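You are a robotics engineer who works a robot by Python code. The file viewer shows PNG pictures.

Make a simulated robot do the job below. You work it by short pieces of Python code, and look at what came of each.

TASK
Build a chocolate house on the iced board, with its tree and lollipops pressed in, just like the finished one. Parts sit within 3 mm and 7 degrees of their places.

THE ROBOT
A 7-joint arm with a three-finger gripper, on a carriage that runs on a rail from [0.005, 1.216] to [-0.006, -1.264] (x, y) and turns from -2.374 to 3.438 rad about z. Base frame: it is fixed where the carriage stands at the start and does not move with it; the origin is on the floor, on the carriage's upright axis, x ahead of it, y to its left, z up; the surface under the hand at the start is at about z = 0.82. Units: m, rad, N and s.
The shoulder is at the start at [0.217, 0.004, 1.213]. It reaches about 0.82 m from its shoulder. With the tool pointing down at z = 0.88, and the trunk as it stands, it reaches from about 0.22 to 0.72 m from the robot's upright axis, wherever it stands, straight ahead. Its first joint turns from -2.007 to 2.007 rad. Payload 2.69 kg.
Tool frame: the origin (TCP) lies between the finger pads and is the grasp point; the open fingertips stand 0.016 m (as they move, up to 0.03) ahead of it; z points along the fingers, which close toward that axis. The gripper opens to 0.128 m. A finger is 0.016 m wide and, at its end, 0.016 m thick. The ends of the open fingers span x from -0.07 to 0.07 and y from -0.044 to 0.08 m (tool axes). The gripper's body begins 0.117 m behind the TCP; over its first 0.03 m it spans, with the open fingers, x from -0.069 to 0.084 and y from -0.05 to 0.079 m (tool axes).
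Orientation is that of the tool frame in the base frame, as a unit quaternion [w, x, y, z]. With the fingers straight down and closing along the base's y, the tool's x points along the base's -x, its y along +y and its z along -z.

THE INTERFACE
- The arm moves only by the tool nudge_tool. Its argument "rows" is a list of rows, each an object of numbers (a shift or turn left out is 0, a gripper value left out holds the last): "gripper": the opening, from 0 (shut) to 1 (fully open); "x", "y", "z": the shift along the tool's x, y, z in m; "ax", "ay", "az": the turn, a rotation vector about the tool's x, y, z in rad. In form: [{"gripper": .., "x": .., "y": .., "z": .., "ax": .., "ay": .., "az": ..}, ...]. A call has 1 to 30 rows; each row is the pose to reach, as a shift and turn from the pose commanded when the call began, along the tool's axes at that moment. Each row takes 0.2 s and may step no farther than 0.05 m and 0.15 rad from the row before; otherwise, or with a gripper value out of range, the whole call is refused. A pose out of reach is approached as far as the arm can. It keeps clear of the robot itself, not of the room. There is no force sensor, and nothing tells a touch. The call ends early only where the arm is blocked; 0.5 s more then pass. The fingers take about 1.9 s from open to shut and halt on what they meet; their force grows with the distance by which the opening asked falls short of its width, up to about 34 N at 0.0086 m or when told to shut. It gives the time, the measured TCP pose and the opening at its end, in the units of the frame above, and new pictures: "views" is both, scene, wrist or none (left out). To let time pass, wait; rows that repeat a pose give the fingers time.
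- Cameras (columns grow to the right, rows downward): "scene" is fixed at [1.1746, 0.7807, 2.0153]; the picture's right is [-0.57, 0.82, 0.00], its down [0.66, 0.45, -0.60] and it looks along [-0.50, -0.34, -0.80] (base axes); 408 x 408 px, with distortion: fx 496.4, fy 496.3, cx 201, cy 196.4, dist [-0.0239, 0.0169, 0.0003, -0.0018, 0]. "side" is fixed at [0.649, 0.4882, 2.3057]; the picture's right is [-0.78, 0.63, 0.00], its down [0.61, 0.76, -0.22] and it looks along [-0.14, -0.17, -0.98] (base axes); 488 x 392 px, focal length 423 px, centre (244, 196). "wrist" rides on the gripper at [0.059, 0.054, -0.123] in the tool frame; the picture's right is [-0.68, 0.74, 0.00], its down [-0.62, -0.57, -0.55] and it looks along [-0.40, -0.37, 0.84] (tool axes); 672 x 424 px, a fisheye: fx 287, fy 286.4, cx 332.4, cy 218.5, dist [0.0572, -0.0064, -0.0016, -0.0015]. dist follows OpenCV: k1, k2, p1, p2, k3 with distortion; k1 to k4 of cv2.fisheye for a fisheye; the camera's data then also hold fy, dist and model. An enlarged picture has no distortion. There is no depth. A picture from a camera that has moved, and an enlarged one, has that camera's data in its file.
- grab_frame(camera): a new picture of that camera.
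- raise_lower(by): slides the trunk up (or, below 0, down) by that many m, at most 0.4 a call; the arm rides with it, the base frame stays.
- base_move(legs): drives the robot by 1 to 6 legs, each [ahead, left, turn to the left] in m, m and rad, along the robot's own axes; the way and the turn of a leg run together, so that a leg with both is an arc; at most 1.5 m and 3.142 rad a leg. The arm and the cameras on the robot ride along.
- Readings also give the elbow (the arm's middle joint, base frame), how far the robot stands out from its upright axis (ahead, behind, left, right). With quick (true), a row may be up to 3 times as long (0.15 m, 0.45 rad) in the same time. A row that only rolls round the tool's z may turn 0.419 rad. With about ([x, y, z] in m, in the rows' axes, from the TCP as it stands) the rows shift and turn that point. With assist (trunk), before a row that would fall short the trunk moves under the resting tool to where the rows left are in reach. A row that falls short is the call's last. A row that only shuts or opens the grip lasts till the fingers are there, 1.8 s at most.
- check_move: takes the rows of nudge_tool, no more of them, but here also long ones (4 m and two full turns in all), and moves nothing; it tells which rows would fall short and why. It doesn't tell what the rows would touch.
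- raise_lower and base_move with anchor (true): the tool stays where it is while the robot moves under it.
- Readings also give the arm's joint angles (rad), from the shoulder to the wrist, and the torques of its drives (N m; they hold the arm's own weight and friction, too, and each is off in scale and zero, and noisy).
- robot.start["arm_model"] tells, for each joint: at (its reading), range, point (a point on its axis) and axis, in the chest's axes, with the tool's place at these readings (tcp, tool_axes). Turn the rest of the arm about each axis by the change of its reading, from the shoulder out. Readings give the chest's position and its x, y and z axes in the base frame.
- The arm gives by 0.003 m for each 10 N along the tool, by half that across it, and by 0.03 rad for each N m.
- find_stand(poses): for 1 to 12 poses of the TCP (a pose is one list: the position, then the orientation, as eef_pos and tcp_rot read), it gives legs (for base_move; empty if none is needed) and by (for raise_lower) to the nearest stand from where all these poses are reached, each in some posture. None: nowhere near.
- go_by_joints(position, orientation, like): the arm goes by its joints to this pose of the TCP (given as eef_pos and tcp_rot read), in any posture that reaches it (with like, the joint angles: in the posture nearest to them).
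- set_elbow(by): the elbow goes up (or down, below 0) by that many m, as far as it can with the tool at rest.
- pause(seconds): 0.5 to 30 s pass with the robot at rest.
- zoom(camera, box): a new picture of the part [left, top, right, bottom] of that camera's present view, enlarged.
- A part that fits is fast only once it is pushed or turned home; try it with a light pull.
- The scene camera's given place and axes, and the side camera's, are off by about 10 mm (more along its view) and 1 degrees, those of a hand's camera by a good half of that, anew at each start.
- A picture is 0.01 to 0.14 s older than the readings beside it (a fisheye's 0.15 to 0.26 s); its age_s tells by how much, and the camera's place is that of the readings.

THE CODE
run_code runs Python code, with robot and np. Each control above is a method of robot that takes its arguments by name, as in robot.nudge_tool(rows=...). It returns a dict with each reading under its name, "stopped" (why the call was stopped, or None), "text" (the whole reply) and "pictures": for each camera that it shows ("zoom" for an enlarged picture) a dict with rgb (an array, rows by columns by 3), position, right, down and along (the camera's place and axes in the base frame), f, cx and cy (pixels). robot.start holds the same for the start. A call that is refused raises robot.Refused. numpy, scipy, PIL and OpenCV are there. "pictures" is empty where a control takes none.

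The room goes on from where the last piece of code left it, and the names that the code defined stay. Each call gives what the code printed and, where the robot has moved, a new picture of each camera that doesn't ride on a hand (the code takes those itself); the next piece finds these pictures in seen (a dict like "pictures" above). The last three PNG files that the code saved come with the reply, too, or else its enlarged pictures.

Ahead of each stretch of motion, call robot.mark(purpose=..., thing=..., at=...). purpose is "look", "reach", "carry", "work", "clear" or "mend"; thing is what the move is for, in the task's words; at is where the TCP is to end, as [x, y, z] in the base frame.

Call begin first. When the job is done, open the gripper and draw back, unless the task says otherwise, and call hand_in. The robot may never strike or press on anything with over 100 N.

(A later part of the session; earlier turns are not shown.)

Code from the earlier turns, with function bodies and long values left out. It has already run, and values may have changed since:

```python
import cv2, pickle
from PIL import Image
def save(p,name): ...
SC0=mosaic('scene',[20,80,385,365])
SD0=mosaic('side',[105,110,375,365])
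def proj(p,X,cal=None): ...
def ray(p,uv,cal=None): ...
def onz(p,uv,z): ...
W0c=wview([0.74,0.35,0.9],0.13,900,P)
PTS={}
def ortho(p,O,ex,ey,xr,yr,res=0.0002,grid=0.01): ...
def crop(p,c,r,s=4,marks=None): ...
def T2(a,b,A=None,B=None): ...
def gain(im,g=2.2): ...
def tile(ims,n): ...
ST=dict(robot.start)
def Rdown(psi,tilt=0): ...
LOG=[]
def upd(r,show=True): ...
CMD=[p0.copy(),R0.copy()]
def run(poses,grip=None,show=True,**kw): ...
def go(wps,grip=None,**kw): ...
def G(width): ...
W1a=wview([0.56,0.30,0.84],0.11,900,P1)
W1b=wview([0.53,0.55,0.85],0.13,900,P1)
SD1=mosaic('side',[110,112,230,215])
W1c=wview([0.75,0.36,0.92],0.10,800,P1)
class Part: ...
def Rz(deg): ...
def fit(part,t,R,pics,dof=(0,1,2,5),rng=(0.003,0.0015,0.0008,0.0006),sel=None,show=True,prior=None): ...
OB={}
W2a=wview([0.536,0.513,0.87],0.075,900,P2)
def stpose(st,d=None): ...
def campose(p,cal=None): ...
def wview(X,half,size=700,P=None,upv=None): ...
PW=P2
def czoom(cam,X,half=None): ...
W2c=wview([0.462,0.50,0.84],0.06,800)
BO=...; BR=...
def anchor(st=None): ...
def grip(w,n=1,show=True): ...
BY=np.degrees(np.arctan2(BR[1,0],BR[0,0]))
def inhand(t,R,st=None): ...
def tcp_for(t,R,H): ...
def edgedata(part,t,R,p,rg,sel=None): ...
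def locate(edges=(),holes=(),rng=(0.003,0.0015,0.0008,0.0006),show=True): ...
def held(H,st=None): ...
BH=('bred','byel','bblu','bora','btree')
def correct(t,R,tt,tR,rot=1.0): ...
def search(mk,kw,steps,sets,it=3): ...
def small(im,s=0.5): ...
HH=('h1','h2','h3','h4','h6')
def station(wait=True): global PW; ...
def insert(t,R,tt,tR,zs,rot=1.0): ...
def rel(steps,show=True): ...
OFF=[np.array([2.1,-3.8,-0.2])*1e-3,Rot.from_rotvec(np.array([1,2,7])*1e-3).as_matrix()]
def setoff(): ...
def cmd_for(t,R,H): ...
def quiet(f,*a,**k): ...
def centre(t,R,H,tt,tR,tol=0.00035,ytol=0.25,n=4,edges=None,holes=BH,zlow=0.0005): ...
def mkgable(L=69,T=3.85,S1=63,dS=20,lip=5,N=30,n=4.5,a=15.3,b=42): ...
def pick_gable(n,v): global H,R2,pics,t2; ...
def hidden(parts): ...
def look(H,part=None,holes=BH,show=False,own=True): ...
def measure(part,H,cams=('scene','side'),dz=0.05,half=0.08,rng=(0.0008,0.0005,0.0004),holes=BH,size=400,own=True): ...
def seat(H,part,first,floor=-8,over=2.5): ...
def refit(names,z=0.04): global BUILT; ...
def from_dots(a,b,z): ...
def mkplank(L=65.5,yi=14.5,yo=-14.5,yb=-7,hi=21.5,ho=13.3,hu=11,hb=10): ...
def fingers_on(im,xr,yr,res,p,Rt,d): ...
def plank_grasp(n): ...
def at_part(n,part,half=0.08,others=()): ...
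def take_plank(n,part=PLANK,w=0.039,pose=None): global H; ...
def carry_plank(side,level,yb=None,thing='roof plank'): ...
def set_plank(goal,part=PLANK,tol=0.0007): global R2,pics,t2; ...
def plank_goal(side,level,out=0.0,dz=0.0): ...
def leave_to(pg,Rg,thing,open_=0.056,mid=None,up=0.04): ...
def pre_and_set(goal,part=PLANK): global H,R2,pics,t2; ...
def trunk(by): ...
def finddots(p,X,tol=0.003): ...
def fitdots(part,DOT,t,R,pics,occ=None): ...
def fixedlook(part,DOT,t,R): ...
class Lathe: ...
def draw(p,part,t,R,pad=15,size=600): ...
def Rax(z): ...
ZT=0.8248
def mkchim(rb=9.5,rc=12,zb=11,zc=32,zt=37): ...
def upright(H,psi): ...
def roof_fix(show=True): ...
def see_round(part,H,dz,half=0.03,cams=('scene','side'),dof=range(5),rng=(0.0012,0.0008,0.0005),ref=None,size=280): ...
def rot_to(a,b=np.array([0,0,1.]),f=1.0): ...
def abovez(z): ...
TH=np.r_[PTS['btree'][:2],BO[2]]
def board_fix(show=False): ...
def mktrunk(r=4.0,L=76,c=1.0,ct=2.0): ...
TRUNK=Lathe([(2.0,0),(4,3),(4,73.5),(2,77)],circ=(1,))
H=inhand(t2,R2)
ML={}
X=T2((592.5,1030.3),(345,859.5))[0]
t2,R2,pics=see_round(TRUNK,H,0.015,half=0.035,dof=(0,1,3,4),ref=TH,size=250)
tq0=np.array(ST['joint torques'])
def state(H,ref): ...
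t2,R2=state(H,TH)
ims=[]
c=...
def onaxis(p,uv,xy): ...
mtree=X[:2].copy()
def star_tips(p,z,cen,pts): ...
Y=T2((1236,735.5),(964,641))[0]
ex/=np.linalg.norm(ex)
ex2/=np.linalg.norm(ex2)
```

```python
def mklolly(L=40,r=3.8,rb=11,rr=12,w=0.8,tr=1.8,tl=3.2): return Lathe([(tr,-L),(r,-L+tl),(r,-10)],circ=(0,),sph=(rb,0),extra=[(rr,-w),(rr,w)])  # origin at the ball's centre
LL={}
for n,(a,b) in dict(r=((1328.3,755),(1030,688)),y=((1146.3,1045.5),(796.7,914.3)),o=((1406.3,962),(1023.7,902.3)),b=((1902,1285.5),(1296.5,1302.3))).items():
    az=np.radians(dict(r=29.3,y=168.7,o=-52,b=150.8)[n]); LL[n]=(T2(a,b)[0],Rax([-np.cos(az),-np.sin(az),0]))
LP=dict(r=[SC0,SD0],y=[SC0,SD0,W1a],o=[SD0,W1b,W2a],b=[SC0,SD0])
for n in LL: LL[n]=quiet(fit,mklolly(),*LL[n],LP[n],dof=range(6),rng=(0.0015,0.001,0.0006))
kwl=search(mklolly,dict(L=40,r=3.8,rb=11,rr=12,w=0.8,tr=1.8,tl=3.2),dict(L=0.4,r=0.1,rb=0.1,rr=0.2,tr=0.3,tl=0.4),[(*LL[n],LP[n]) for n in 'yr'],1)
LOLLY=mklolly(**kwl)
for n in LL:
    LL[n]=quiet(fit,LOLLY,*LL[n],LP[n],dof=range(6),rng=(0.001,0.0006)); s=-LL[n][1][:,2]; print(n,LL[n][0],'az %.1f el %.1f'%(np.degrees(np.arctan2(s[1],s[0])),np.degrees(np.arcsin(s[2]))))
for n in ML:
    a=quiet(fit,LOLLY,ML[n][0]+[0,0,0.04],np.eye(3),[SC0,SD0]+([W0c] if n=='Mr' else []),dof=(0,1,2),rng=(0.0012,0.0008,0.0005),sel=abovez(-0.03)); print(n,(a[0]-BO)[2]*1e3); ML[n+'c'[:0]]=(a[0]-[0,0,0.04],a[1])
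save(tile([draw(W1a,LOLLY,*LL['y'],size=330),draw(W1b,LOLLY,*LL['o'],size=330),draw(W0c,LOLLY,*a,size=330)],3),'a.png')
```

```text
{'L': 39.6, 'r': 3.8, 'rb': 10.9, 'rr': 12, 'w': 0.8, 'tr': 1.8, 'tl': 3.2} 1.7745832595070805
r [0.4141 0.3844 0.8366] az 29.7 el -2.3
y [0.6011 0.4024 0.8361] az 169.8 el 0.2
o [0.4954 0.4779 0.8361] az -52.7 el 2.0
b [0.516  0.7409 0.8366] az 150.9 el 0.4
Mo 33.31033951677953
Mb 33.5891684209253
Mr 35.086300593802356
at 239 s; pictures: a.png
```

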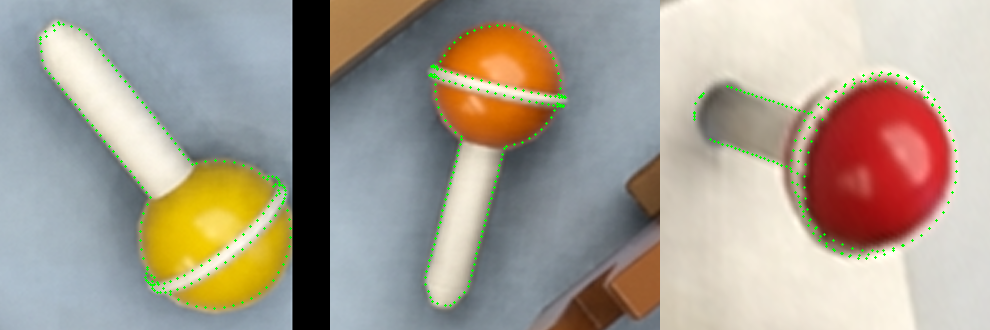

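```python
robot.mark(purpose='work',thing='trunk, pressed into the board again',at=[float(a) for a in TH+[0,0,0.075]])
rel([(-0.3,0.2,4),(-0.3,0.2,8),(-0.3,0.2,9)],show=False); t2,R2=state(H,TH); setoff()
e=BR.T@(TH-t2)*1e3
rel([(e[0],e[1],-2),(e[0],e[1],e[2]-3),(e[0],e[1],e[2]-7.3),(e[0],e[1],e[2]-12),(e[0],e[1],e[2]-16.5)],show=False); t2,R2=state(H,TH)
g=(stpose(PW['st'])[0]-CMD[0]-OFF[0])[2]*1e3
c=czoom('scene',TH+[0,0,0.02]); im=draw(c,TRUNK,t2,R2,size=300)
rel([(0,0,g/2),(0,0,g),(0,0,g+0.9)],show=False); t2,R2=state(H,TH)
c=czoom('scene',TH+[0,0,0.02]); save(tile([im,draw(c,TRUNK,t2,R2,size=300)],2),'a.png')
```

```text
tip [0.01 0.49 3.13] axis [-0.     0.008  1.   ] give [ 0.43  0.49 -0.8 ] dtq [ 0.1  0.3 -0.3  0.1  0.  -0.   0. ] 0.0062
tip [-0.23 -0.47 -7.26] axis [-0.002  0.007  1.   ] give [-0.57 -0.46  9.24] dtq [ 0.1 -0.2  8.6  3.1  0.  -0.3 -0. ] 0.0062
tip [-0.34 -0.51 -7.13] axis [0.002 0.004 1.   ] give [-0.36 -0.75 -0.77] dtq [ 0.4 -0.6 -1.  -0.4 -0.1 -0.  -0. ] 0.0062
at 244 s; pictures: scene, side, a.png
```

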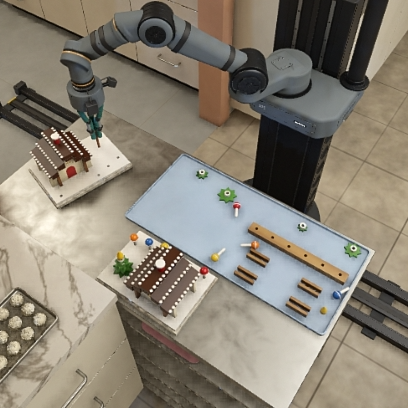

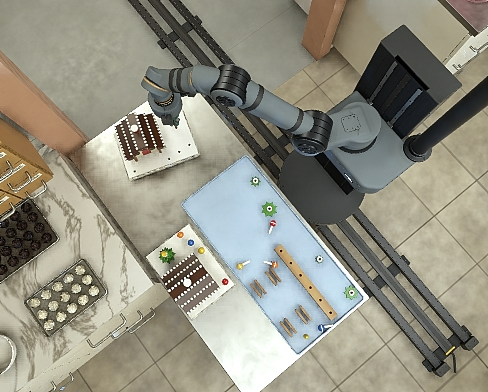

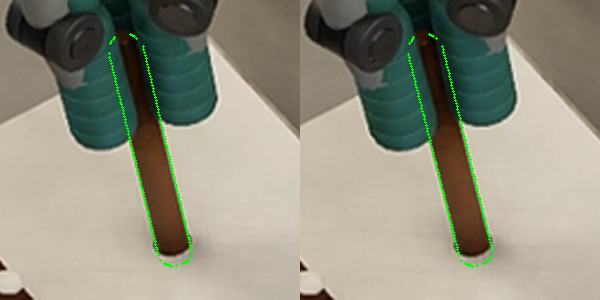

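```python
rel([(0,0,0.9)],show=False); t2,R2=state(H,TH)
c=czoom('scene',TH+[0,0,0.02]); save(draw(c,TRUNK,t2,R2,size=200),'a.png')
```

```text
tip [-0.45 -0.3  -4.48] axis [0.001 0.006 1.   ] give [-0.44 -0.38  0.98] dtq [ 0.1 -0.1 -0.  -0.   0.  -0.1  0.1] 0.0062
at 245 s; pictures: scene, side, a.png
```

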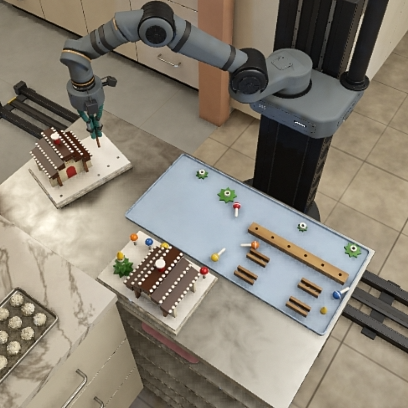

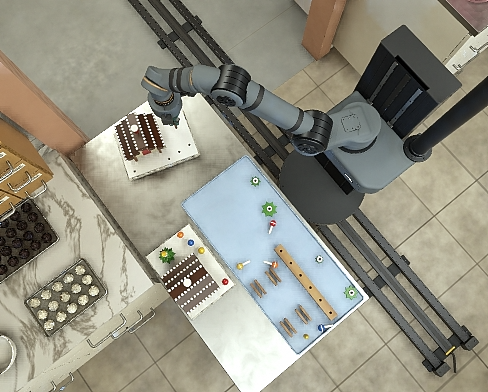

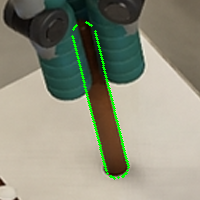

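```python
rel([(0.3,0.3,4),(0.3,0.3,7.5),(0.3,0.3,7.5),(0.3,0.1,5.5)],show=False); t2,R2=state(H,TH); setoff()
e=BR.T@(TH-t2)*1e3
rel([(e[0],e[1],e[2]-1.5),(e[0],e[1],e[2]-7.3),(e[0],e[1],e[2]-12),(e[0],e[1],e[2]-15.5)],show=False); t2,R2=state(H,TH)
g=(stpose(PW['st'])[0]-CMD[0]-OFF[0])[2]*1e3
rel([(0,0,g/2),(0,0,g),(0,0,g+0.8)],show=False); t2,R2=state(H,TH)
c=czoom('scene',TH+[0,0,0.02]); save(draw(c,TRUNK,t2,R2,size=200),'a.png')
```

```text
tip [ 0.71 -0.87  0.46] axis [0.001 0.004 1.   ] give [ 0.12 -1.41  0.42] dtq [ 0.2 -0.3 -0.1 -0.3 -0.   0.1  0. ] 0.0062
tip [-0.48 -0.42 -7.18] axis [-0.001  0.008  1.   ] give [-0.61  0.12  8.32] dtq [-0.4 -0.6  7.9  2.9  0.3 -0.   0. ] 0.0062
tip [ 0.33  0.57 -5.67] axis [0.002 0.004 1.   ] give [0.56 0.43 0.71] dtq [-0.2 -0.4 -0.1 -0.2  0.2  0.1  0. ] 0.0062
at 249 s; pictures: scene, side, a.png
```

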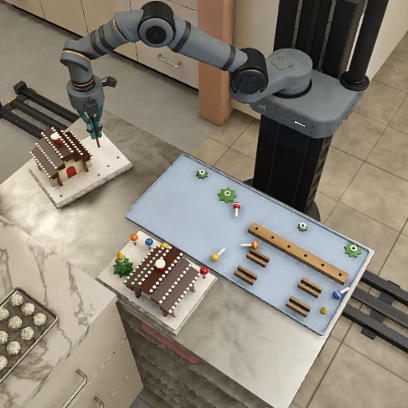

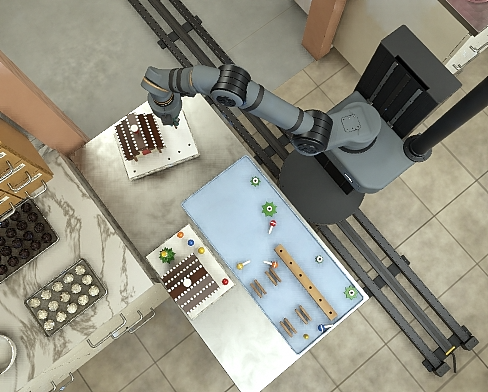

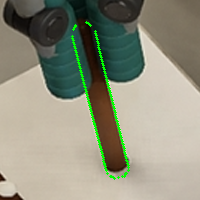

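```python
ims=[]
for w,n in((W1b,'h2'),(W2c,'h1'),(W2c,'h2'),(SD0,'h1')):
    c=campose(w)[1]; d=PTS[n]-c; print(n,np.degrees(np.arctan2(np.hypot(*d[:2]),-d[2])))
    u=proj(w,PTS[n]); rp=int(0.007*w['f']/np.linalg.norm(d)); s=max(1,int(130/rp)); x0,y0=int(u[0]-rp),int(u[1]-rp)
    im=cv2.warpAffine(w['rgb'],np.array([[s,0,-s*x0],[0,s,-s*y0]],float),(2*rp*s,2*rp*s),flags=cv2.INTER_CUBIC); im=gain(np.clip(im*3.0,0,255),1.3).copy()
    for z,col in((0,(0,255,0)),(-0.012,(0,0,255)),(-0.018,(255,0,0))):
        a=np.linspace(0,2*np.pi,24)
        for q in (proj(w,PTS[n]+np.stack([0.0045*np.cos(a),0.0045*np.sin(a),z+0*a],1))-[x0,y0])*s: cv2.circle(im,(int(q[0]),int(q[1])),1,col,-1)
    ims.append(im)
save(tile(ims,4),'a.png')
for r in LOG[-16:]: print(r['clock'],r['eef_pos'],r['joint torques'][1:4],r['opening'])
```

```text
h2 8.443507280957562
h1 4.30514891494901
h2 15.559753318965086
h1 7.287648186124606
238.8 [0.479, -0.1187, 0.9198] [-0.6, -22.83, -6.57] 0.0062
239.3 [0.4775, -0.1191, 0.9224] [1.05, -21.02, -5.34] 0.0062
240.4 [0.4782, -0.1174, 0.9303] [1.16, -20.43, -5.31] 0.0062
240.9 [0.478, -0.1173, 0.9303] [1.38, -20.3, -5.11] 0.0062
242.0 [0.4769, -0.1174, 0.9204] [1.12, -9.77, -2.2] 0.0062
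242.5 [0.4769, -0.1175, 0.9204] [0.8, -11.34, -2.11] 0.0062
243.2 [0.4772, -0.1178, 0.9204] [0.27, -21.71, -5.31] 0.0062
243.7 [0.4774, -0.1181, 0.9199] [0.48, -20.92, -5.57] 0.0062
244.2 [0.4774, -0.1183, 0.9237] [1.07, -20.31, -4.9] 0.0062
244.7 [0.4773, -0.1182, 0.9236] [0.97, -20.0, -5.2] 0.0062
245.8 [0.4783, -0.1189, 0.9271] [1.5, -20.46, -5.18] 0.0062
246.3 [0.4783, -0.1186, 0.9272] [0.77, -20.11, -5.5] 0.0062
247.3 [0.4777, -0.1168, 0.9204] [-0.26, -11.04, -2.85] 0.0062
247.8 [0.4778, -0.1169, 0.9204] [0.38, -12.11, -2.26] 0.0062
248.8 [0.4771, -0.1163, 0.9216] [0.3, -20.63, -5.17] 0.0062
249.3 [0.4771, -0.1165, 0.9215] [0.61, -20.08, -5.36] 0.0062
at 249 s; pictures: a.png
```

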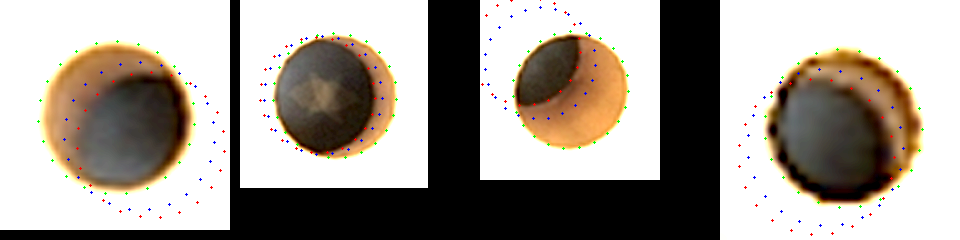

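```python
rel([(-0.2,-0.3,4),(-0.2,-0.3,9),(-0.2,-0.3,9),(-0.2,-0.3,7)],show=False); t2,R2=state(H,TH); setoff()
e=BR.T@(TH-t2)*1e3; e[:2]+=[0.25,0.25]
rel([(e[0],e[1],e[2]-1.5),(e[0],e[1],e[2]-7.3),(e[0],e[1],e[2]-13),(e[0],e[1],e[2]-18),(e[0],e[1],e[2]-22)],show=False); t2,R2=state(H,TH)
c=czoom('scene',TH+[0,0,0.02]); im=draw(c,TRUNK,t2,R2,size=300)
g=BR.T@(stpose(PW['st'])[0]-CMD[0]-OFF[0])*1e3
rel([(g[0]*.3,g[1]*.3,g[2]*0.4),(g[0]*.5,g[1]*.5,g[2]*0.8),(g[0]*.5,g[1]*.5,g[2])],show=False); t2,R2=state(H,TH)
z0=t2[2]
for i in range(3):
    rel([(0,0,0.8)],show=False); print('  at once',np.round(np.array(ST['joint torques'])-tq0,1)[2:4]); t2,R2=state(H,TH)
    if t2[2]-z0>0.0006: break
c=czoom('scene',TH+[0,0,0.02]); save(tile([im,draw(c,TRUNK,t2,R2,size=300)],2),'a.png')
```

```text
tip [-0.24 -0.41  1.83] axis [0.001 0.007 1.   ] give [-0.01  0.1   1.21] dtq [-0.1  0.1 -0.2 -0.3  0.   0.   0. ] 0.0062
tip [ 0.51 -0.89 -8.17] axis [-0.008  0.013  1.   ] give [-0.62 -0.43 13.83] dtq [-0.7 -1.1 16.   5.8  0.4 -0.  -0. ] 0.0062
tip [ 0.18 -0.6  -8.27] axis [-0.001  0.01   1.   ] give [-0.07 -0.28 -0.1 ] dtq [-1.  -1.4  1.6  0.9  0.6  0.9 -0. ] 0.0062
  at once [1.3 0.9]
tip [ 0.24 -0.36 -8.49] axis [-0.002  0.012  1.   ] give [ 0.01  0.12 -1.12] dtq [-1.3 -1.5  1.2  0.6  0.6  0.6  0. ] 0.0062
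  at once [-0.3  0.1]
tip [ 0.15 -0.31 -8.75] axis [0.001 0.006 1.   ] give [ 0.05 -0.32 -2.18] dtq [-1.2 -1.7  0.1  0.1  0.7  0.5 -0. ] 0.0062
  at once [-1.7 -0.1]
tip [-0.05 -0.44 -8.15] axis [0.002 0.008 1.   ] give [-0.06 -0.27 -2.38] dtq [-1.3 -1.7 -0.9 -0.1  0.7  0.7 -0. ] 0.0062
at 257 s; pictures: scene, side, a.png
```

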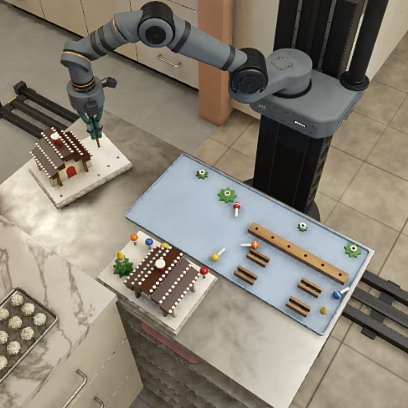

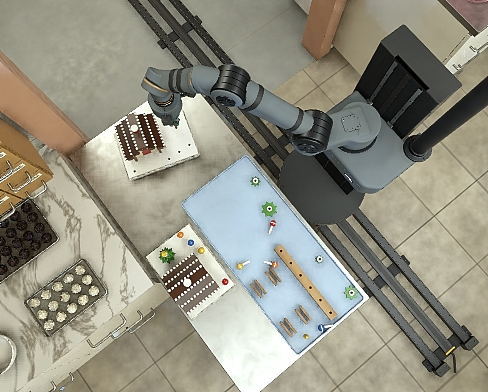

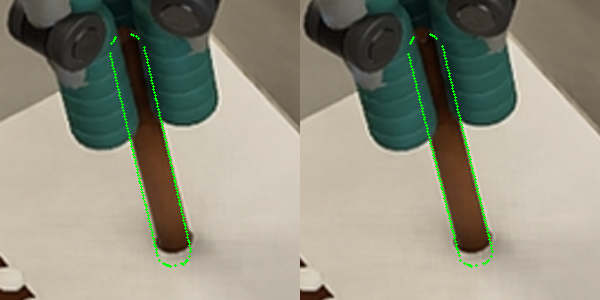

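```python
old=pics[0]; 
def sameview(old):
    p=dict(old); p['st']=PW['st']; R,t=campose(p); return wview(t+R[:,2]*0.2,0.2*(old['cx']+0.5)/old['f'],old['rgb'].shape[0])
def topview(st_pic): 
    tp,tR=stpose(st_pic['st']); return tp+tR@H[0]+tR@H[1][:,2]*0.077
new=wview(topview(PW),0.012,400)
# the earlier picture, taken right after the grip, resampled to the same view
def resample(src,dst):
    K=lambda p:np.array([[p['f'],0,p['cx']],[0,p['f'],p['cy']],[0,0,1]])
    return cv2.warpPerspective(src['rgb'],K(src)@src['Rv'].T@dst['Rv']@np.linalg.inv(K(dst)),dst['rgb'].shape[:2],flags=cv2.INTER_CUBIC|cv2.WARP_INVERSE_MAP)
oldsc=pics[1]; c=czoom('scene',TH+[0,0,0.04])
ims=[gain(resample(old,new),1.6),gain(new['rgb'],1.6)]
for p,X_ in((oldsc,topview(old)),(c,topview(PW))):
    u=proj(p,X_); M=np.array([[10,0,200-10*u[0]],[0,10,200-10*u[1]]]); im=gain(cv2.warpAffine(p['rgb'],M,(400,400),flags=cv2.INTER_CUBIC),1.8).copy(); cv2.drawMarker(im,(200,200),(0,255,0),0,10); ims.append(im)
save(tile(ims,4),'a.png')
```

```text
at 257 s; pictures: a.png
```

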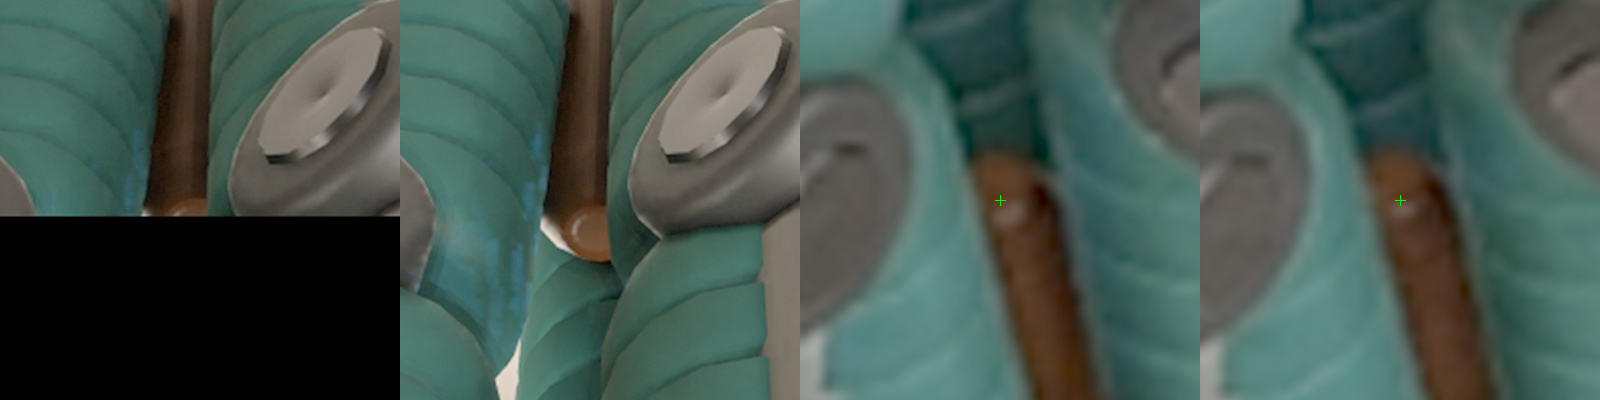

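```python
H=(H[0]-np.array([0,0,0.0009]),H[1]); z0=held(H)[0][2]
for i in range(2):
    rel([(0.15,-0.3,0.9)] if i==0 else [(0,0,0.9)],show=False); print('  at once',np.round(np.array(ST['joint torques'])-tq0,1)[:4],ST['eef_pos']); t2,R2=state(H,TH)
    if t2[2]-z0>0.0007: break
small(PW['rgb'],0.2)
```

```text
at once [-0.6 -0.7 -0.5  0. ] [0.4792, -0.1169, 0.9216]
tip [ 0.44  0.44 -5.34] axis [0.002 0.007 1.   ] give [ 0.59  0.69 -1.37] dtq [-0.2 -0.5 -0.2 -0.1  0.3  0.2  0. ] 0.0062
at 258 s; pictures: scene, side, a.png
```

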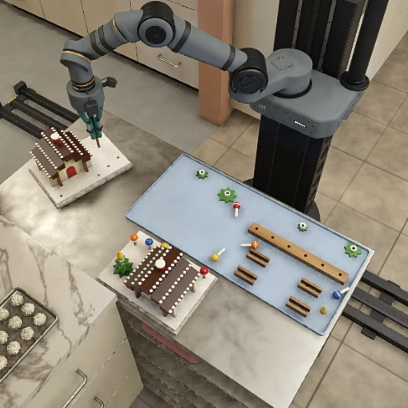

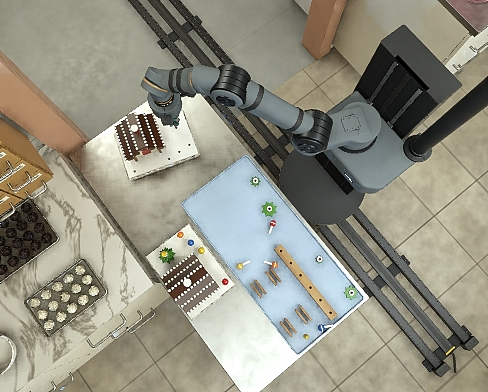

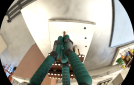

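```python
rel([(-0.3,-0.3,4),(-0.3,-0.3,8.5),(-0.3,-0.3,8.5),(-0.3,-0.3,6.3)],show=False); t2,R2=state(H,TH); setoff(); tq0=np.array(ST['joint torques'])
e=BR.T@(TH-t2)*1e3
rel([(e[0],e[1],e[2]-1.5),(e[0],e[1],e[2]-7.3),(e[0],e[1],e[2]-10.5),(e[0],e[1],e[2]-13.3)],show=False); t2,R2=state(H,TH)
g=BR.T@(stpose(PW['st'])[0]-CMD[0]-OFF[0])*1e3
rel([(g[0]*.5,g[1]*.5,g[2]*0.45),(g[0]*.8,g[1]*.8,g[2]-1.2)],show=False); t2,R2=state(H,TH)
robot.mark(purpose='clear',thing='trunk of the tree',at=[float(a) for a in TH+[0,0,0.13]])
grip(0.028,show=False); upd(robot.pause(seconds=0.5),False)
tp=[czoom('scene',TH+[0,0,0.03]),czoom('side',TH+[0,0,0.03])]; station(False); quiet(locate,[],BH); tp.append(wview(TH+[0,0,0.035],0.045,600))
a=fit(TRUNK,TH-[0,0,0.0075],np.eye(3),tp,dof=range(5),rng=(0.0015,0.001,0.0006),sel=abovez(0.009)); print(BR.T@(a[0]-TH)*1e3,BR.T@a[1][:,2])
save(tile([draw(p,TRUNK,*a,size=250) for p in tp],3),'a.png')
```

```text
tip [ 0.4  -0.14  1.82] axis [0.002 0.006 1.   ] give [ 0.73  0.29 -0.51] dtq [ 0.1 -0.2 -0.2 -0.  -0.   0.   0. ] 0.0062
tip [-0.07 -0.4  -7.37] axis [-0.004  0.009  1.   ] give [-0.64 -0.01  5.93] dtq [-0.1 -0.   7.3  3.1  0.2  0.4  0. ] 0.0062
tip [ 0.04 -0.27 -7.76] axis [-0.001  0.005  1.   ] give [ 0.18 -0.33  0.81] dtq [-0.2 -0.   2.7  0.9  0.1 -0.  -0. ] 0.0062
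fit t [ 0.4761 -0.1195  0.8384] yaw -0.00 up [0.0016 0.0015 1.    ] med 0.13 n [119, 128, 129]
[ 0.0214 -0.0888 -5.8431] [0.0011 0.0019 1.    ]
at 263 s; pictures: scene, side, a.png
```

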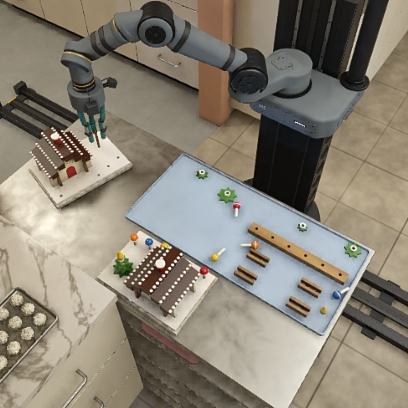

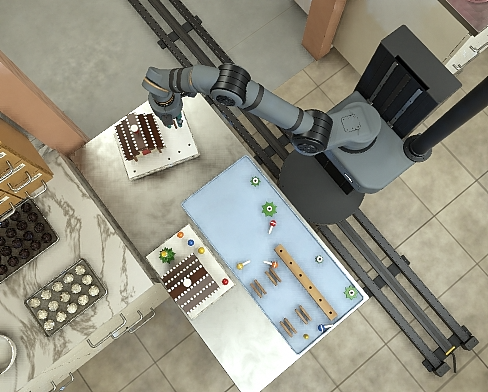

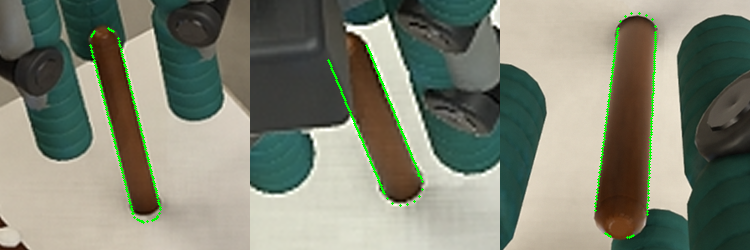

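```python
OB['TR']=(TH-[0,0,0.0075],np.eye(3))
class Union:
    def __init__(s,items): s.items=items   # (part, z offset)
    def inside(s,X):
        o=False
        for p,z in s.items: o=o|p.inside(X-[0,0,z])
        return o
    def visible(s,c):
        S=[];T=[];V=[]
        for p,z in s.items:
            v=p.visible(c-[0,0,z]); X=p.S+[0,0,z]; d=c-X; d/=np.linalg.norm(d,axis=1)[:,None]; Y=X[:,None]+d[:,None]*np.arange(0.0004,0.05,0.0007)[:,None]
            for q,zq in s.items:
                if q is not p: v=v&~q.inside(Y-[0,0,zq]).any(1)
            S.append(X);T.append(p.T);V.append(v)
        s.S=np.concatenate(S); s.T=np.concatenate(T); return np.concatenate(V)
def mkstar(Rr,k_=0.66,rh=9,hh=15,ri=4.8,th=6):
    a=np.arange(16)*np.pi/8; r=np.where(np.arange(16)%2,Rr*k_,Rr)
    return Union([(Part(list(zip(r*np.cos(a),r*np.sin(a))),th/2,np.eye(3)),th/2*1e-3),(Lathe([(rh,th),(rh,hh)],circ=(0,1),extra=[(ri,hh)]),0)])
SR=dict(s2=30,s4=25,s1=20,s3=15); STAR={}; 
def yawscan(part,t,pics,ys,sel=None):
    sc=[]
    for y in ys:
        e=[]
        for p in pics:
            d=edgedata(part,t,Rz(y),p,0.001,sel); _,X_,M,N,mpp,w=d; ee=((proj(p,X_)-M)*N).sum(1)*mpp*1e3; e.append((w*np.exp(-(ee/0.5)**2)).sum())
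        sc.append(sum(e))
    return ys[int(np.argmax(sc))]
ims=[]
for n,Rr in SR.items():
    t=np.r_[PTS[n][:2],ZT]; STAR[n]=mkstar(Rr); y=yawscan(STAR[n],t,[SD0,SC0],np.arange(0,45,2.5)); OB[n]=quiet(fit,STAR[n],t,Rz(y),[SC0,SD0],rng=(0.0015,0.001,0.0006))
    if n=='s2':
        kws=search(mkstar,dict(Rr=30,k_=0.66,rh=9,hh=15,ri=4.8,th=6),dict(Rr=0.3,k_=0.015,rh=0.15,hh=0.3,ri=0.15,th=0.3),[(*OB[n],[SC0,SD0])],1)
    STAR[n]=mkstar(**{**kws,'Rr':Rr*kws['Rr']/30}); OB[n]=fit(STAR[n],*OB[n],[SC0,SD0],rng=(0.001,0.0006)); ims.append(draw(SC0,STAR[n],*OB[n],size=250))
for i,(n,Rr) in enumerate(SR.items()):
    occ=[(STAR[m],np.r_[mtree,BO[2]+0.015*j],Rz(22.5*((j+1)%2))) for j,m in enumerate(SR) if j>i]+[(Lathe([(8.5,60),(8.5,73),(2,89)]),np.r_[mtree,BO[2]],np.eye(3))]
    print('model tier',i,yawscan(STAR[n],np.r_[mtree,BO[2]+0.015*i],[SD0,SC0],np.arange(-10,35,1.25),hidden(occ)))
save(tile(ims,4),'a.png')
```

```text
{'Rr': 30.3, 'k_': 0.675, 'rh': 9, 'hh': 14.7, 'ri': 4.5, 'th': 5.7} 0.6285621353185303
fit t [0.3985 0.3246 0.8252] yaw 26.64 up [0. 0. 1.] med 0.09 n [196, 168]
fit t [0.3637 0.7203 0.8257] yaw 7.51 up [0. 0. 1.] med 0.11 n [172, 139]
fit t [0.373  0.2145 0.8252] yaw 3.55 up [0. 0. 1.] med 0.12 n [148, 120]
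fit t [0.3746 0.5681 0.8254] yaw 34.86 up [0. 0. 1.] med 0.10 n [123, 99]
model tier 0 22.5
model tier 1 0.0
model tier 2 22.5
model tier 3 1.25
at 263 s; pictures: a.png
```

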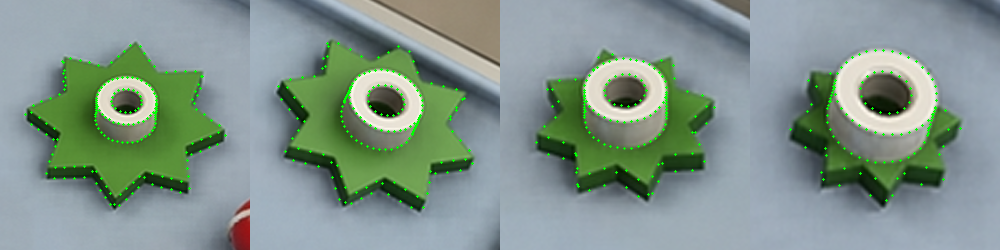

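```python
TAX=a[0][:2].copy()+a[1][:2,2]*0.04; TTOP=BO[2]+0.0695
def yaw_of(R): return np.degrees(np.arctan2(R[1,0],R[0,0]))
def fetch_star(n,tier):
    global H,GOAL
    t,R=OB[n]; y1=BY+22.5*((tier+1)%2); D_=(y1-yaw_of(R)+22.5)%45-22.5; Rg=Rdown(118-D_); pg=np.r_[t[:2],t[2]+0.0372]
    GOAL=(np.r_[TAX,BO[2]+0.015*tier],Rz(yaw_of(R)+D_))
    robot.mark(purpose='reach',thing='star of the tree',at=[float(x) for x in pg])
    go([(np.r_[CMD[0][:2],0.975],CMD[1]),(pg+[0,0,0.075],Rg),(pg+[0,0,0.025],Rg)],grip=G(0.030),blend=0.02,show=False)
    station(); Wa=wview(t+[0,0,0.01],0.04,600); locate([(STAR[n],t,R,Wa)],HH)
    anchor(); go([(pg+[0,0,0.012],Rg),(pg,Rg)],v=0.06,blend=0.005,show=False); grip(0.0135)
    station(); quiet(locate,[],HH); pics=[wview(t+[0,0,0.01],0.04,600),czoom('scene',t)]
    t,R=fit(STAR[n],t,R,pics,dof=range(6),rng=(0.002,0.001,0.0006)); H=inhand(t,R); print(H[0],H[1][:,2]); anchor()
    save(tile([draw(p,STAR[n],t,R,size=250) for p in pics],2),'b.png')
def bring_star(n):
    global t2,R2,pics
    pp,Rp=tcp_for(np.r_[TAX,TTOP+0.006],GOAL[1],H)
    robot.mark(purpose='carry',thing='star of the tree',at=[float(x) for x in tcp_for(*GOAL,H)[0]])
    go([(CMD[0]+[0,0,0.06],CMD[1]),(pp+[0,0.03,0.035],Rp),(pp+[0,0,0.02],Rp),(pp,Rp)],blend=0.012,show=False)
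    board_fix(); t2,R2,pics=see_round(STAR[n],H,0.008,half=0.04,dof=range(6),ref=np.r_[TAX,TTOP],rng=(0.0015,0.0008,0.0005),size=300); print('yaw err',yaw_of(R2)-yaw_of(GOAL[1]))
fetch_star('s2',0); bring_star('s2')
```

```text
locate d [-0.2572 -0.2372  0.2958 -0.4202  0.2391 -1.077 ] med 0.04 n [171] 5 
   true [0.398  0.3249 0.8902] psi 139.54 true-cmd [-0.5564  0.2383  2.8412] [-0.4898 -3.1128  0.8968]
t=269.2 p [0.3986 0.3243 0.8623] psi 139.44 z [-0.0028 -0.0035 -1.    ] open 0.0172 stop None 
   q [-0.895, 1.323, 0.55, 2.382, -0.08, 0.246, -1.344] tq [0.47, 0.98, -13.0, -2.43, -0.16, -0.05, 0.04]
fit t [0.398  0.3243 0.8253] yaw 26.51 up [ 0.0041 -0.0014  1.    ] med 0.08 n [98, 89]
[ 0.0001 -0.0003  0.0355] [ 0.0015 -0.0028 -1.    ]
pred [ 0.2848 -2.028   7.1109] [ 0.0008 -0.0018  1.    ] 
seen [ 0.3836 -2.0907  6.9027] [-0.004  -0.0004  1.    ]
yaw err 0.10595066269649323
at 275 s; pictures: scene, side, b.png, a.png
```

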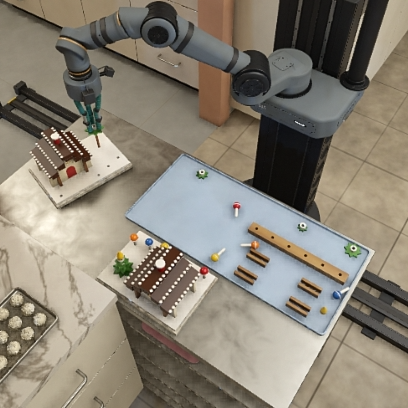

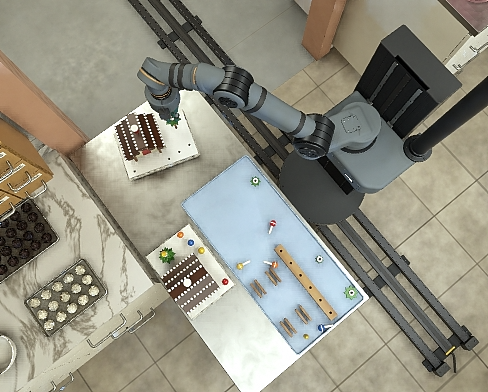

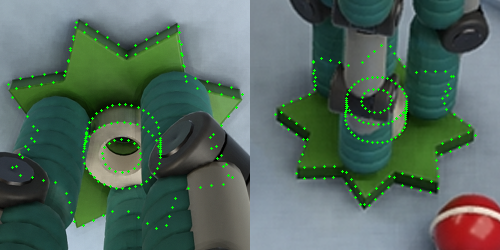

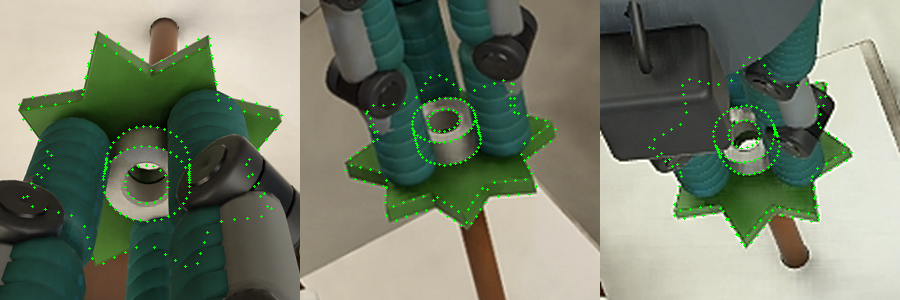

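```python
def thread(part,goal,dzv=0.008,half=0.04,ztop=None,stages=(-0.010,-0.028,-0.047),over=0.0008,dof=range(6)):
    global t2,R2,pics,H
    ztop=TTOP if ztop is None else ztop; ref=np.r_[TAX,ztop]; H=inhand(t2,R2)
    def meas():
        global t2,R2,pics
        board_fix(); t2,R2,pics=quiet(see_round,part,H,dzv,half=half,dof=dof,ref=ref,size=250); tm=(t2*2+held(H)[0])/3
        print(np.round(BR.T@(tm-ref)*1e3,2),np.round(BR.T@R2[:,2],3),np.round(ST['joint torques'][:4],1)); return tm
    tm=t2; dR=rot_to(held(H)[1][:,2],f=0.7)
    go([correct(tm,R2,ref+[0,0,0.0015],dR@R2)],v=0.03,show=False); tm=meas()
    for i in range(2):
        if np.linalg.norm((tm-ref)[:2])<0.0005: break
        run([(CMD[0]+(ref-tm)*[0.85,0.85,0]-[0,0,0.0007],CMD[1])],show=False); tm=meas()
    zs=[ztop+s for s in stages if ztop+s>goal[0][2]+0.006]+[goal[0][2]-over]
    for z in zs:
        e=(ref-tm)*[0.8,0.8,0]; p=CMD[0]+e
        go([(p-[0,0,0.002],CMD[1]),(p+[0,0,z-tm[2]],CMD[1])],v=0.04,blend=0.001,show=False); tm=meas()
        if tm[2]-z>0.003: print('not following'); break
    print('height',(tm-BO)[2]*1e3,'yaw',yaw_of(R2)-yaw_of(goal[1]))
thread(STAR['s2'],GOAL)
```

```text
[0.82 0.9  0.65] [-0.007 -0.006  1.   ] [  0.6   0.6 -20.8  -5.4]
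[ 0.18 -0.03 -0.38] [-0.006 -0.003  1.   ] [  0.2   0.9 -20.7  -5.5]
[ 0.27 -0.14 -9.59] [-0.003  0.001  1.   ] [  0.6   0.7 -21.2  -5.8]
[  0.01   0.6  -27.16] [-0.006 -0.005  1.   ] [  0.3   1.2 -21.1  -5.4]
[ -0.59  -0.42 -47.41] [-0.008 -0.008  1.   ] [  0.5   1.2 -21.3  -5.5]
[ -0.57  -0.71 -69.16] [-0.002  0.     1.   ] [ -0.1   0.3 -19.8  -4.7]
height 0.34326866458567196 yaw 0.0453605012483127
at 283 s; pictures: scene, side, a.png
```

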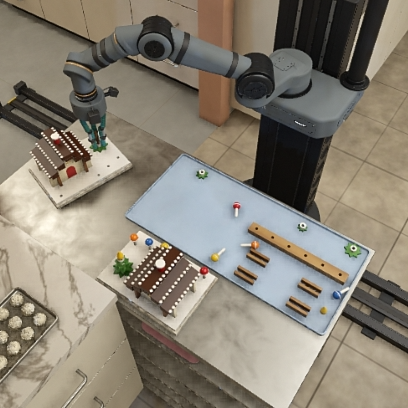

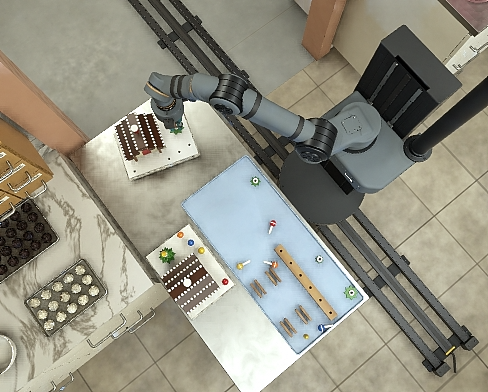

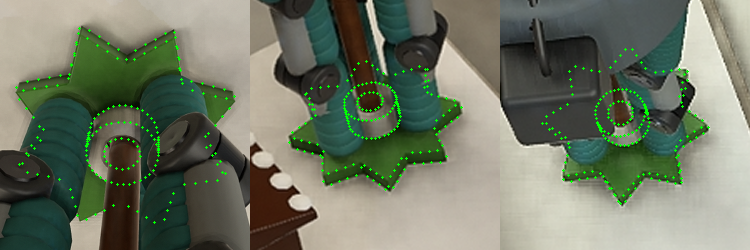

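```python
def check_trunk(zmin):
    tp=[czoom('scene',TH+[0,0,0.04]),czoom('side',TH+[0,0,0.04])]
    a=quiet(fit,TRUNK,TH-[0,0,0.007],np.eye(3),tp,dof=(0,1,3,4),rng=(0.001,0.0006),sel=abovez(zmin+0.0075)); print('trunk top off',np.round(BR.T@(a[0]+a[1][:,2]*0.07-TH)*1e3,2),np.round(BR.T@a[1][:,2],4)); return tp
def let_go(thing,w=0.030):
    robot.mark(purpose='clear',thing=thing,at=[float(CMD[0][0]),float(CMD[0][1]),0.975]); grip(w,show=False)
_fetch=fetch_star
for n in SR: OB[n]=(OB[n][0]*[1,1,0]+[0,0,0.8253],OB[n][1])
let_go('star of the tree'); fetch_star('s4',1); tp=check_trunk(0.017); bring_star('s4')
if np.linalg.norm(t2-held(H)[0])<0.001: thread(STAR['s4'],GOAL)
small(np.array(Image.open('a.png')),0.8); import os; os.remove('b.png')
```

```text
locate d [-1.1935  0.8184 -0.0379  0.3858  0.0422 -1.0769] med 0.03 n [126] 2 
   true [0.3654 0.7203 0.8888] psi 97.92 true-cmd [ 1.7206 -0.0177  1.2938] [-1.5485  0.4295  1.1506]
t=291.5 p [0.365  0.7209 0.8623] psi 97.91 z [-0.0017 -0.0041 -1.    ] open 0.0169 stop None 
   q [-1.51, 0.794, 0.761, 1.787, -0.178, 0.691, 0.389] tq [0.6, 1.18, -17.52, -3.93, -0.06, -0.04, 0.01]
fit t [0.3636 0.7211 0.8259] yaw 7.11 up [ 0.0033 -0.0061  1.    ] med 0.11 n [55, 81]
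[0.0002 0.0008 0.0362] [-0.0011 -0.0072 -1.    ]
trunk top off [-0.09 -0.61 62.99] [-0.0036 -0.0179  0.9998]
pred [-4.6978 -3.7266  4.0679] [-0.0011 -0.0083  1.    ] 
seen [-4.1707 -3.673   3.2065] [-0.0145  0.0051  0.9999]
yaw err 0.13582499376006751
at 298 s; pictures: scene, side, a.png
```

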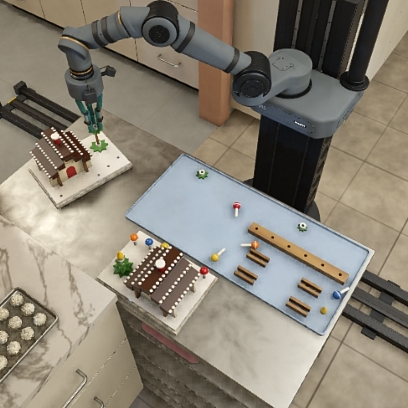

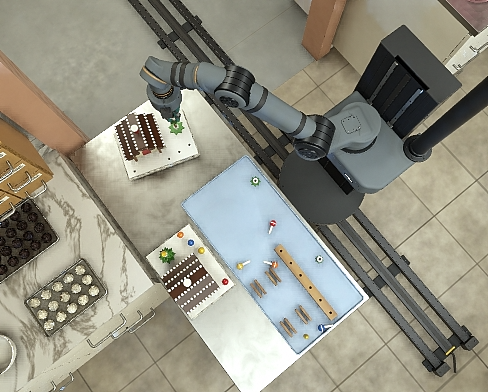

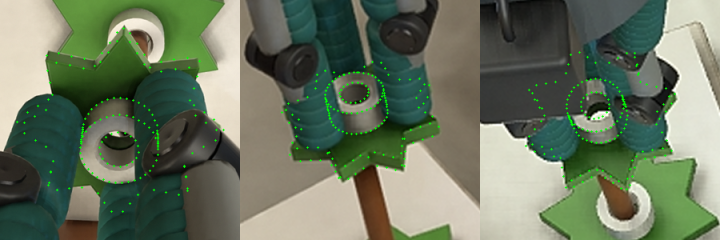

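```python
im=[draw(p,TRUNK,*a,size=300) for p in tp]
tm=(t2+held(H)[0])/2
run([(CMD[0]+(np.r_[TAX,TTOP+0.0035]-tm),CMD[1])],show=False)
board_fix(); t2,R2,pics=see_round(STAR['s4'],H,0.008,half=0.04,dof=range(6),ref=np.r_[TAX,TTOP],size=250)
save(tile(im,2),'a.png')
```

```text
pred [0.0758 0.2967 3.1258] [-0.0035 -0.0117  0.9999] 
seen [0.3014 0.3176 2.7441] [-0.0069 -0.0024  1.    ]
at 299 s; pictures: scene, side, a.png
```

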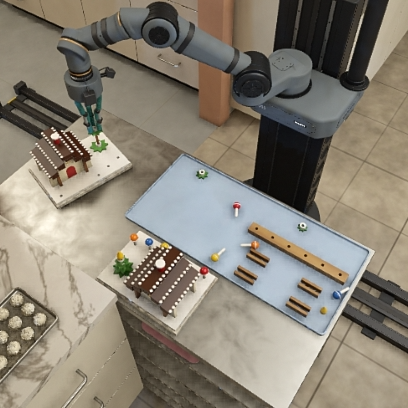

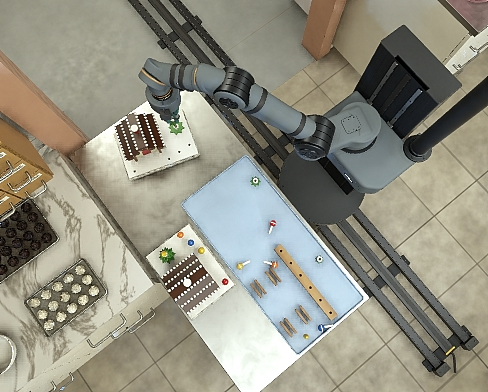

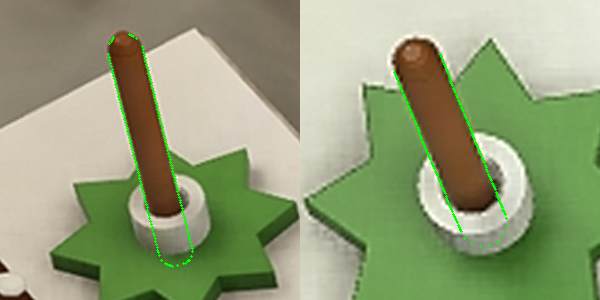

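```python
thread(STAR['s4'],GOAL,stages=(-0.012,-0.032))
def bring_star(n):
    global t2,R2,pics
    pp,Rp=tcp_for(np.r_[TAX,TTOP+0.008],GOAL[1],H)
    robot.mark(purpose='carry',thing='star of the tree',at=[float(x) for x in tcp_for(*GOAL,H)[0]])
    go([(CMD[0]+[0,0,0.06],CMD[1]),(pp+[0,0.03,0.035],Rp),(pp+[0,0,0.02],Rp),(pp,Rp)],blend=0.012,show=False)
    board_fix(); t2,R2,pics=see_round(STAR[n],H,0.008,half=0.04,dof=range(6),ref=np.r_[TAX,TTOP],rng=(0.0015,0.0008,0.0005),size=250); print('yaw err',yaw_of(R2)-yaw_of(GOAL[1]))
if abs((t2-GOAL[0])[2])<0.0015:
    let_go('star of the tree'); fetch_star('s1',2); tp=check_trunk(0.032); bring_star('s1'); os.remove('b.png')
```

```text
[-0.41 -0.12  2.37] [-0.002  0.008  1.   ] [  0.4   0.9 -20.6  -5.7]
[ -0.69  -0.37 -12.69] [-0.005  0.01   1.   ] [  0.8   1.  -21.2  -5.5]
[  0.91   0.55 -32.03] [0.002 0.006 1.   ] [ -0.9  -0.3 -21.4  -5.6]
[ -0.02  -0.26 -54.1 ] [0.001 0.014 1.   ] [ -0.1   0.8 -19.4  -4.8]
height 15.39889401518868 yaw -0.8465547535469717
locate d [-1.0376 -0.3382  0.5815 -0.9634 -0.0858 -1.6508] med 0.04 n [132] 2 
   true [0.3702 0.2147 0.8866] psi 116.03 true-cmd [-2.8363  0.2102 -0.9044] [ 2.3953 -4.0253 -6.3303]
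t=310.4 p [0.3729 0.2137 0.8617] psi 116.49 z [-0.0015 -0.0024 -1.    ] open 0.0174 stop None 
   q [-0.696, 1.494, 0.55, 2.323, -0.094, 0.311, -1.333] tq [0.26, 0.97, -13.39, -2.57, -0.08, -0.04, 0.04]
fit t [0.3725 0.2142 0.8255] yaw -0.39 up [-0.0018 -0.0068  1.    ] med 0.10 n [64, 42]
[-0.0001 -0.0002  0.0367] [ 0.0088 -0.0077 -0.9999]
trunk top off [-0.09 -0.67 62.99] [-0.0029 -0.0172  0.9998]
pred [ 0.3922 -1.5906  6.0659] [-0.0033 -0.0066  1.    ] 
seen [ 0.3537 -1.5109  5.6943] [ 0.0077 -0.0048  1.    ]
yaw err 0.4503933828835205
at 316 s; pictures: scene, side, a.png
```

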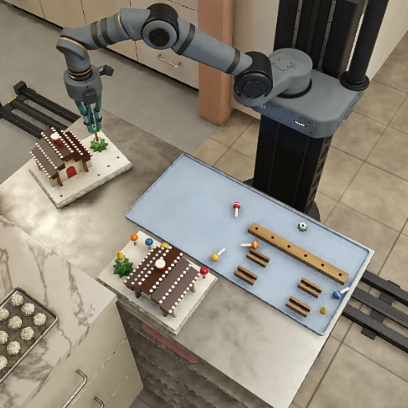

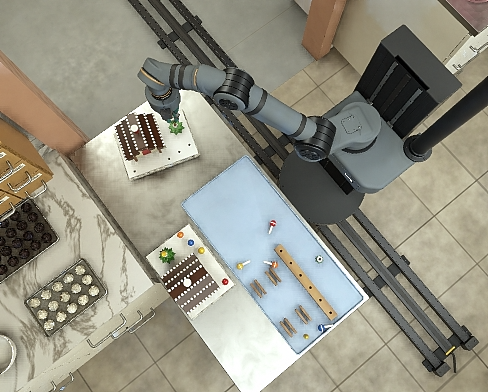

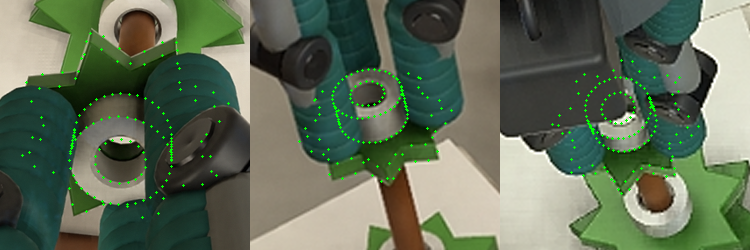

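```python
def thread(part,goal,dzv=0.008,half=0.04,ztop=None,stages=(-0.010,-0.028,-0.047),over=0.0008,dof=range(6)):
    global t2,R2,pics,H
    ztop=TTOP if ztop is None else ztop; ref=np.r_[TAX,ztop]; H=inhand(t2,R2)
    def meas():
        global t2,R2,pics
        board_fix(); t2,R2,pics=quiet(see_round,part,H,dzv,half=half,dof=dof,ref=ref,size=200); tm=(t2*2+held(H)[0])/3
        print(np.round(BR.T@(tm-ref)*1e3,2),np.round(BR.T@R2[:,2],3),np.round(ST['joint torques'][:4],1)); return tm
    tm=t2; dR=rot_to(held(H)[1][:,2],f=0.7)
    go([correct(tm,R2,ref+[0,0,0.0015],dR@R2)],v=0.03,show=False); tm=meas()
    for i in range(2):
        if np.linalg.norm((tm-ref)[:2])<0.0006: break
        run([(CMD[0]+(ref-tm)*[0.75,0.75,0]-[0,0,0.0007],CMD[1])],show=False); tm=meas()
    zs=[ztop+s for s in stages if ztop+s>goal[0][2]+0.006]+[goal[0][2]-over]
    for z in zs:
        e=(ref-tm)*[0.5,0.5,0]; p=CMD[0]+e
        go([(p-[0,0,0.002],CMD[1]),(p+[0,0,z-tm[2]],CMD[1])],v=0.04,blend=0.001,show=False); tm=meas()
        if tm[2]-z>0.003: print('not following'); break
    print('height',(tm-BO)[2]*1e3,'yaw',yaw_of(R2)-yaw_of(goal[1]))
thread(STAR['s1'],GOAL,stages=(-0.012,-0.026))
if abs((t2-GOAL[0])[2])<0.0015:
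    let_go('star of the tree'); fetch_star('s3',3); tp=check_trunk(0.047); bring_star('s3')
```

```text
[-0.34 -0.22  1.79] [ 0.012 -0.019  1.   ] [  0.5   0.6 -21.   -5.5]
[ -0.09  -0.92 -11.99] [0.001 0.001 1.   ] [  0.5   1.2 -21.   -5.4]
[ -0.21  -0.79 -25.95] [ 0.002 -0.004  1.   ] [  0.4   1.2 -21.1  -5.6]
[  0.33  -0.37 -39.18] [ 0.004 -0.009  1.   ] [  0.5   1.  -18.9  -4.5]
height 30.324980233941258 yaw 0.5994903343872844
locate d [-0.2071  1.1018  0.6338  0.9624  0.2821 -0.3954] med 0.03 n [118] 2 
   true [0.3752 0.5681 0.8879] psi 125.11 true-cmd [0.6078 0.0005 0.4263] [ 8.6507  0.7517 -1.8189]
t=328.7 p [0.3757 0.5673 0.8623] psi 125.17 z [-0.0045 -0.0056 -1.    ] open 0.017 stop None 
   q [-1.368, 1.018, 0.588, 2.22, -0.11, 0.391, -0.361] tq [0.24, 1.04, -14.38, -2.55, -0.12, -0.09, 0.05]
fit t [0.3744 0.5685 0.8244] yaw 37.16 up [ 0.0009 -0.0555  0.9985] med 0.11 n [49, 33]
[-0.0007  0.0005  0.0387] [ 0.0364 -0.048  -0.9982]
trunk top off [-0.08 -0.64 62.95] [-0.0057 -0.036   0.9993]
pred [ 2.8757 -2.2264  6.6798] [-0.0026 -0.0069  1.    ] 
seen [ 2.6926 -1.9657  6.9828] [-0.011   0.0081  0.9999]
yaw err 1.9078764298214992
at 335 s; pictures: scene, side, b.png, a.png
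```

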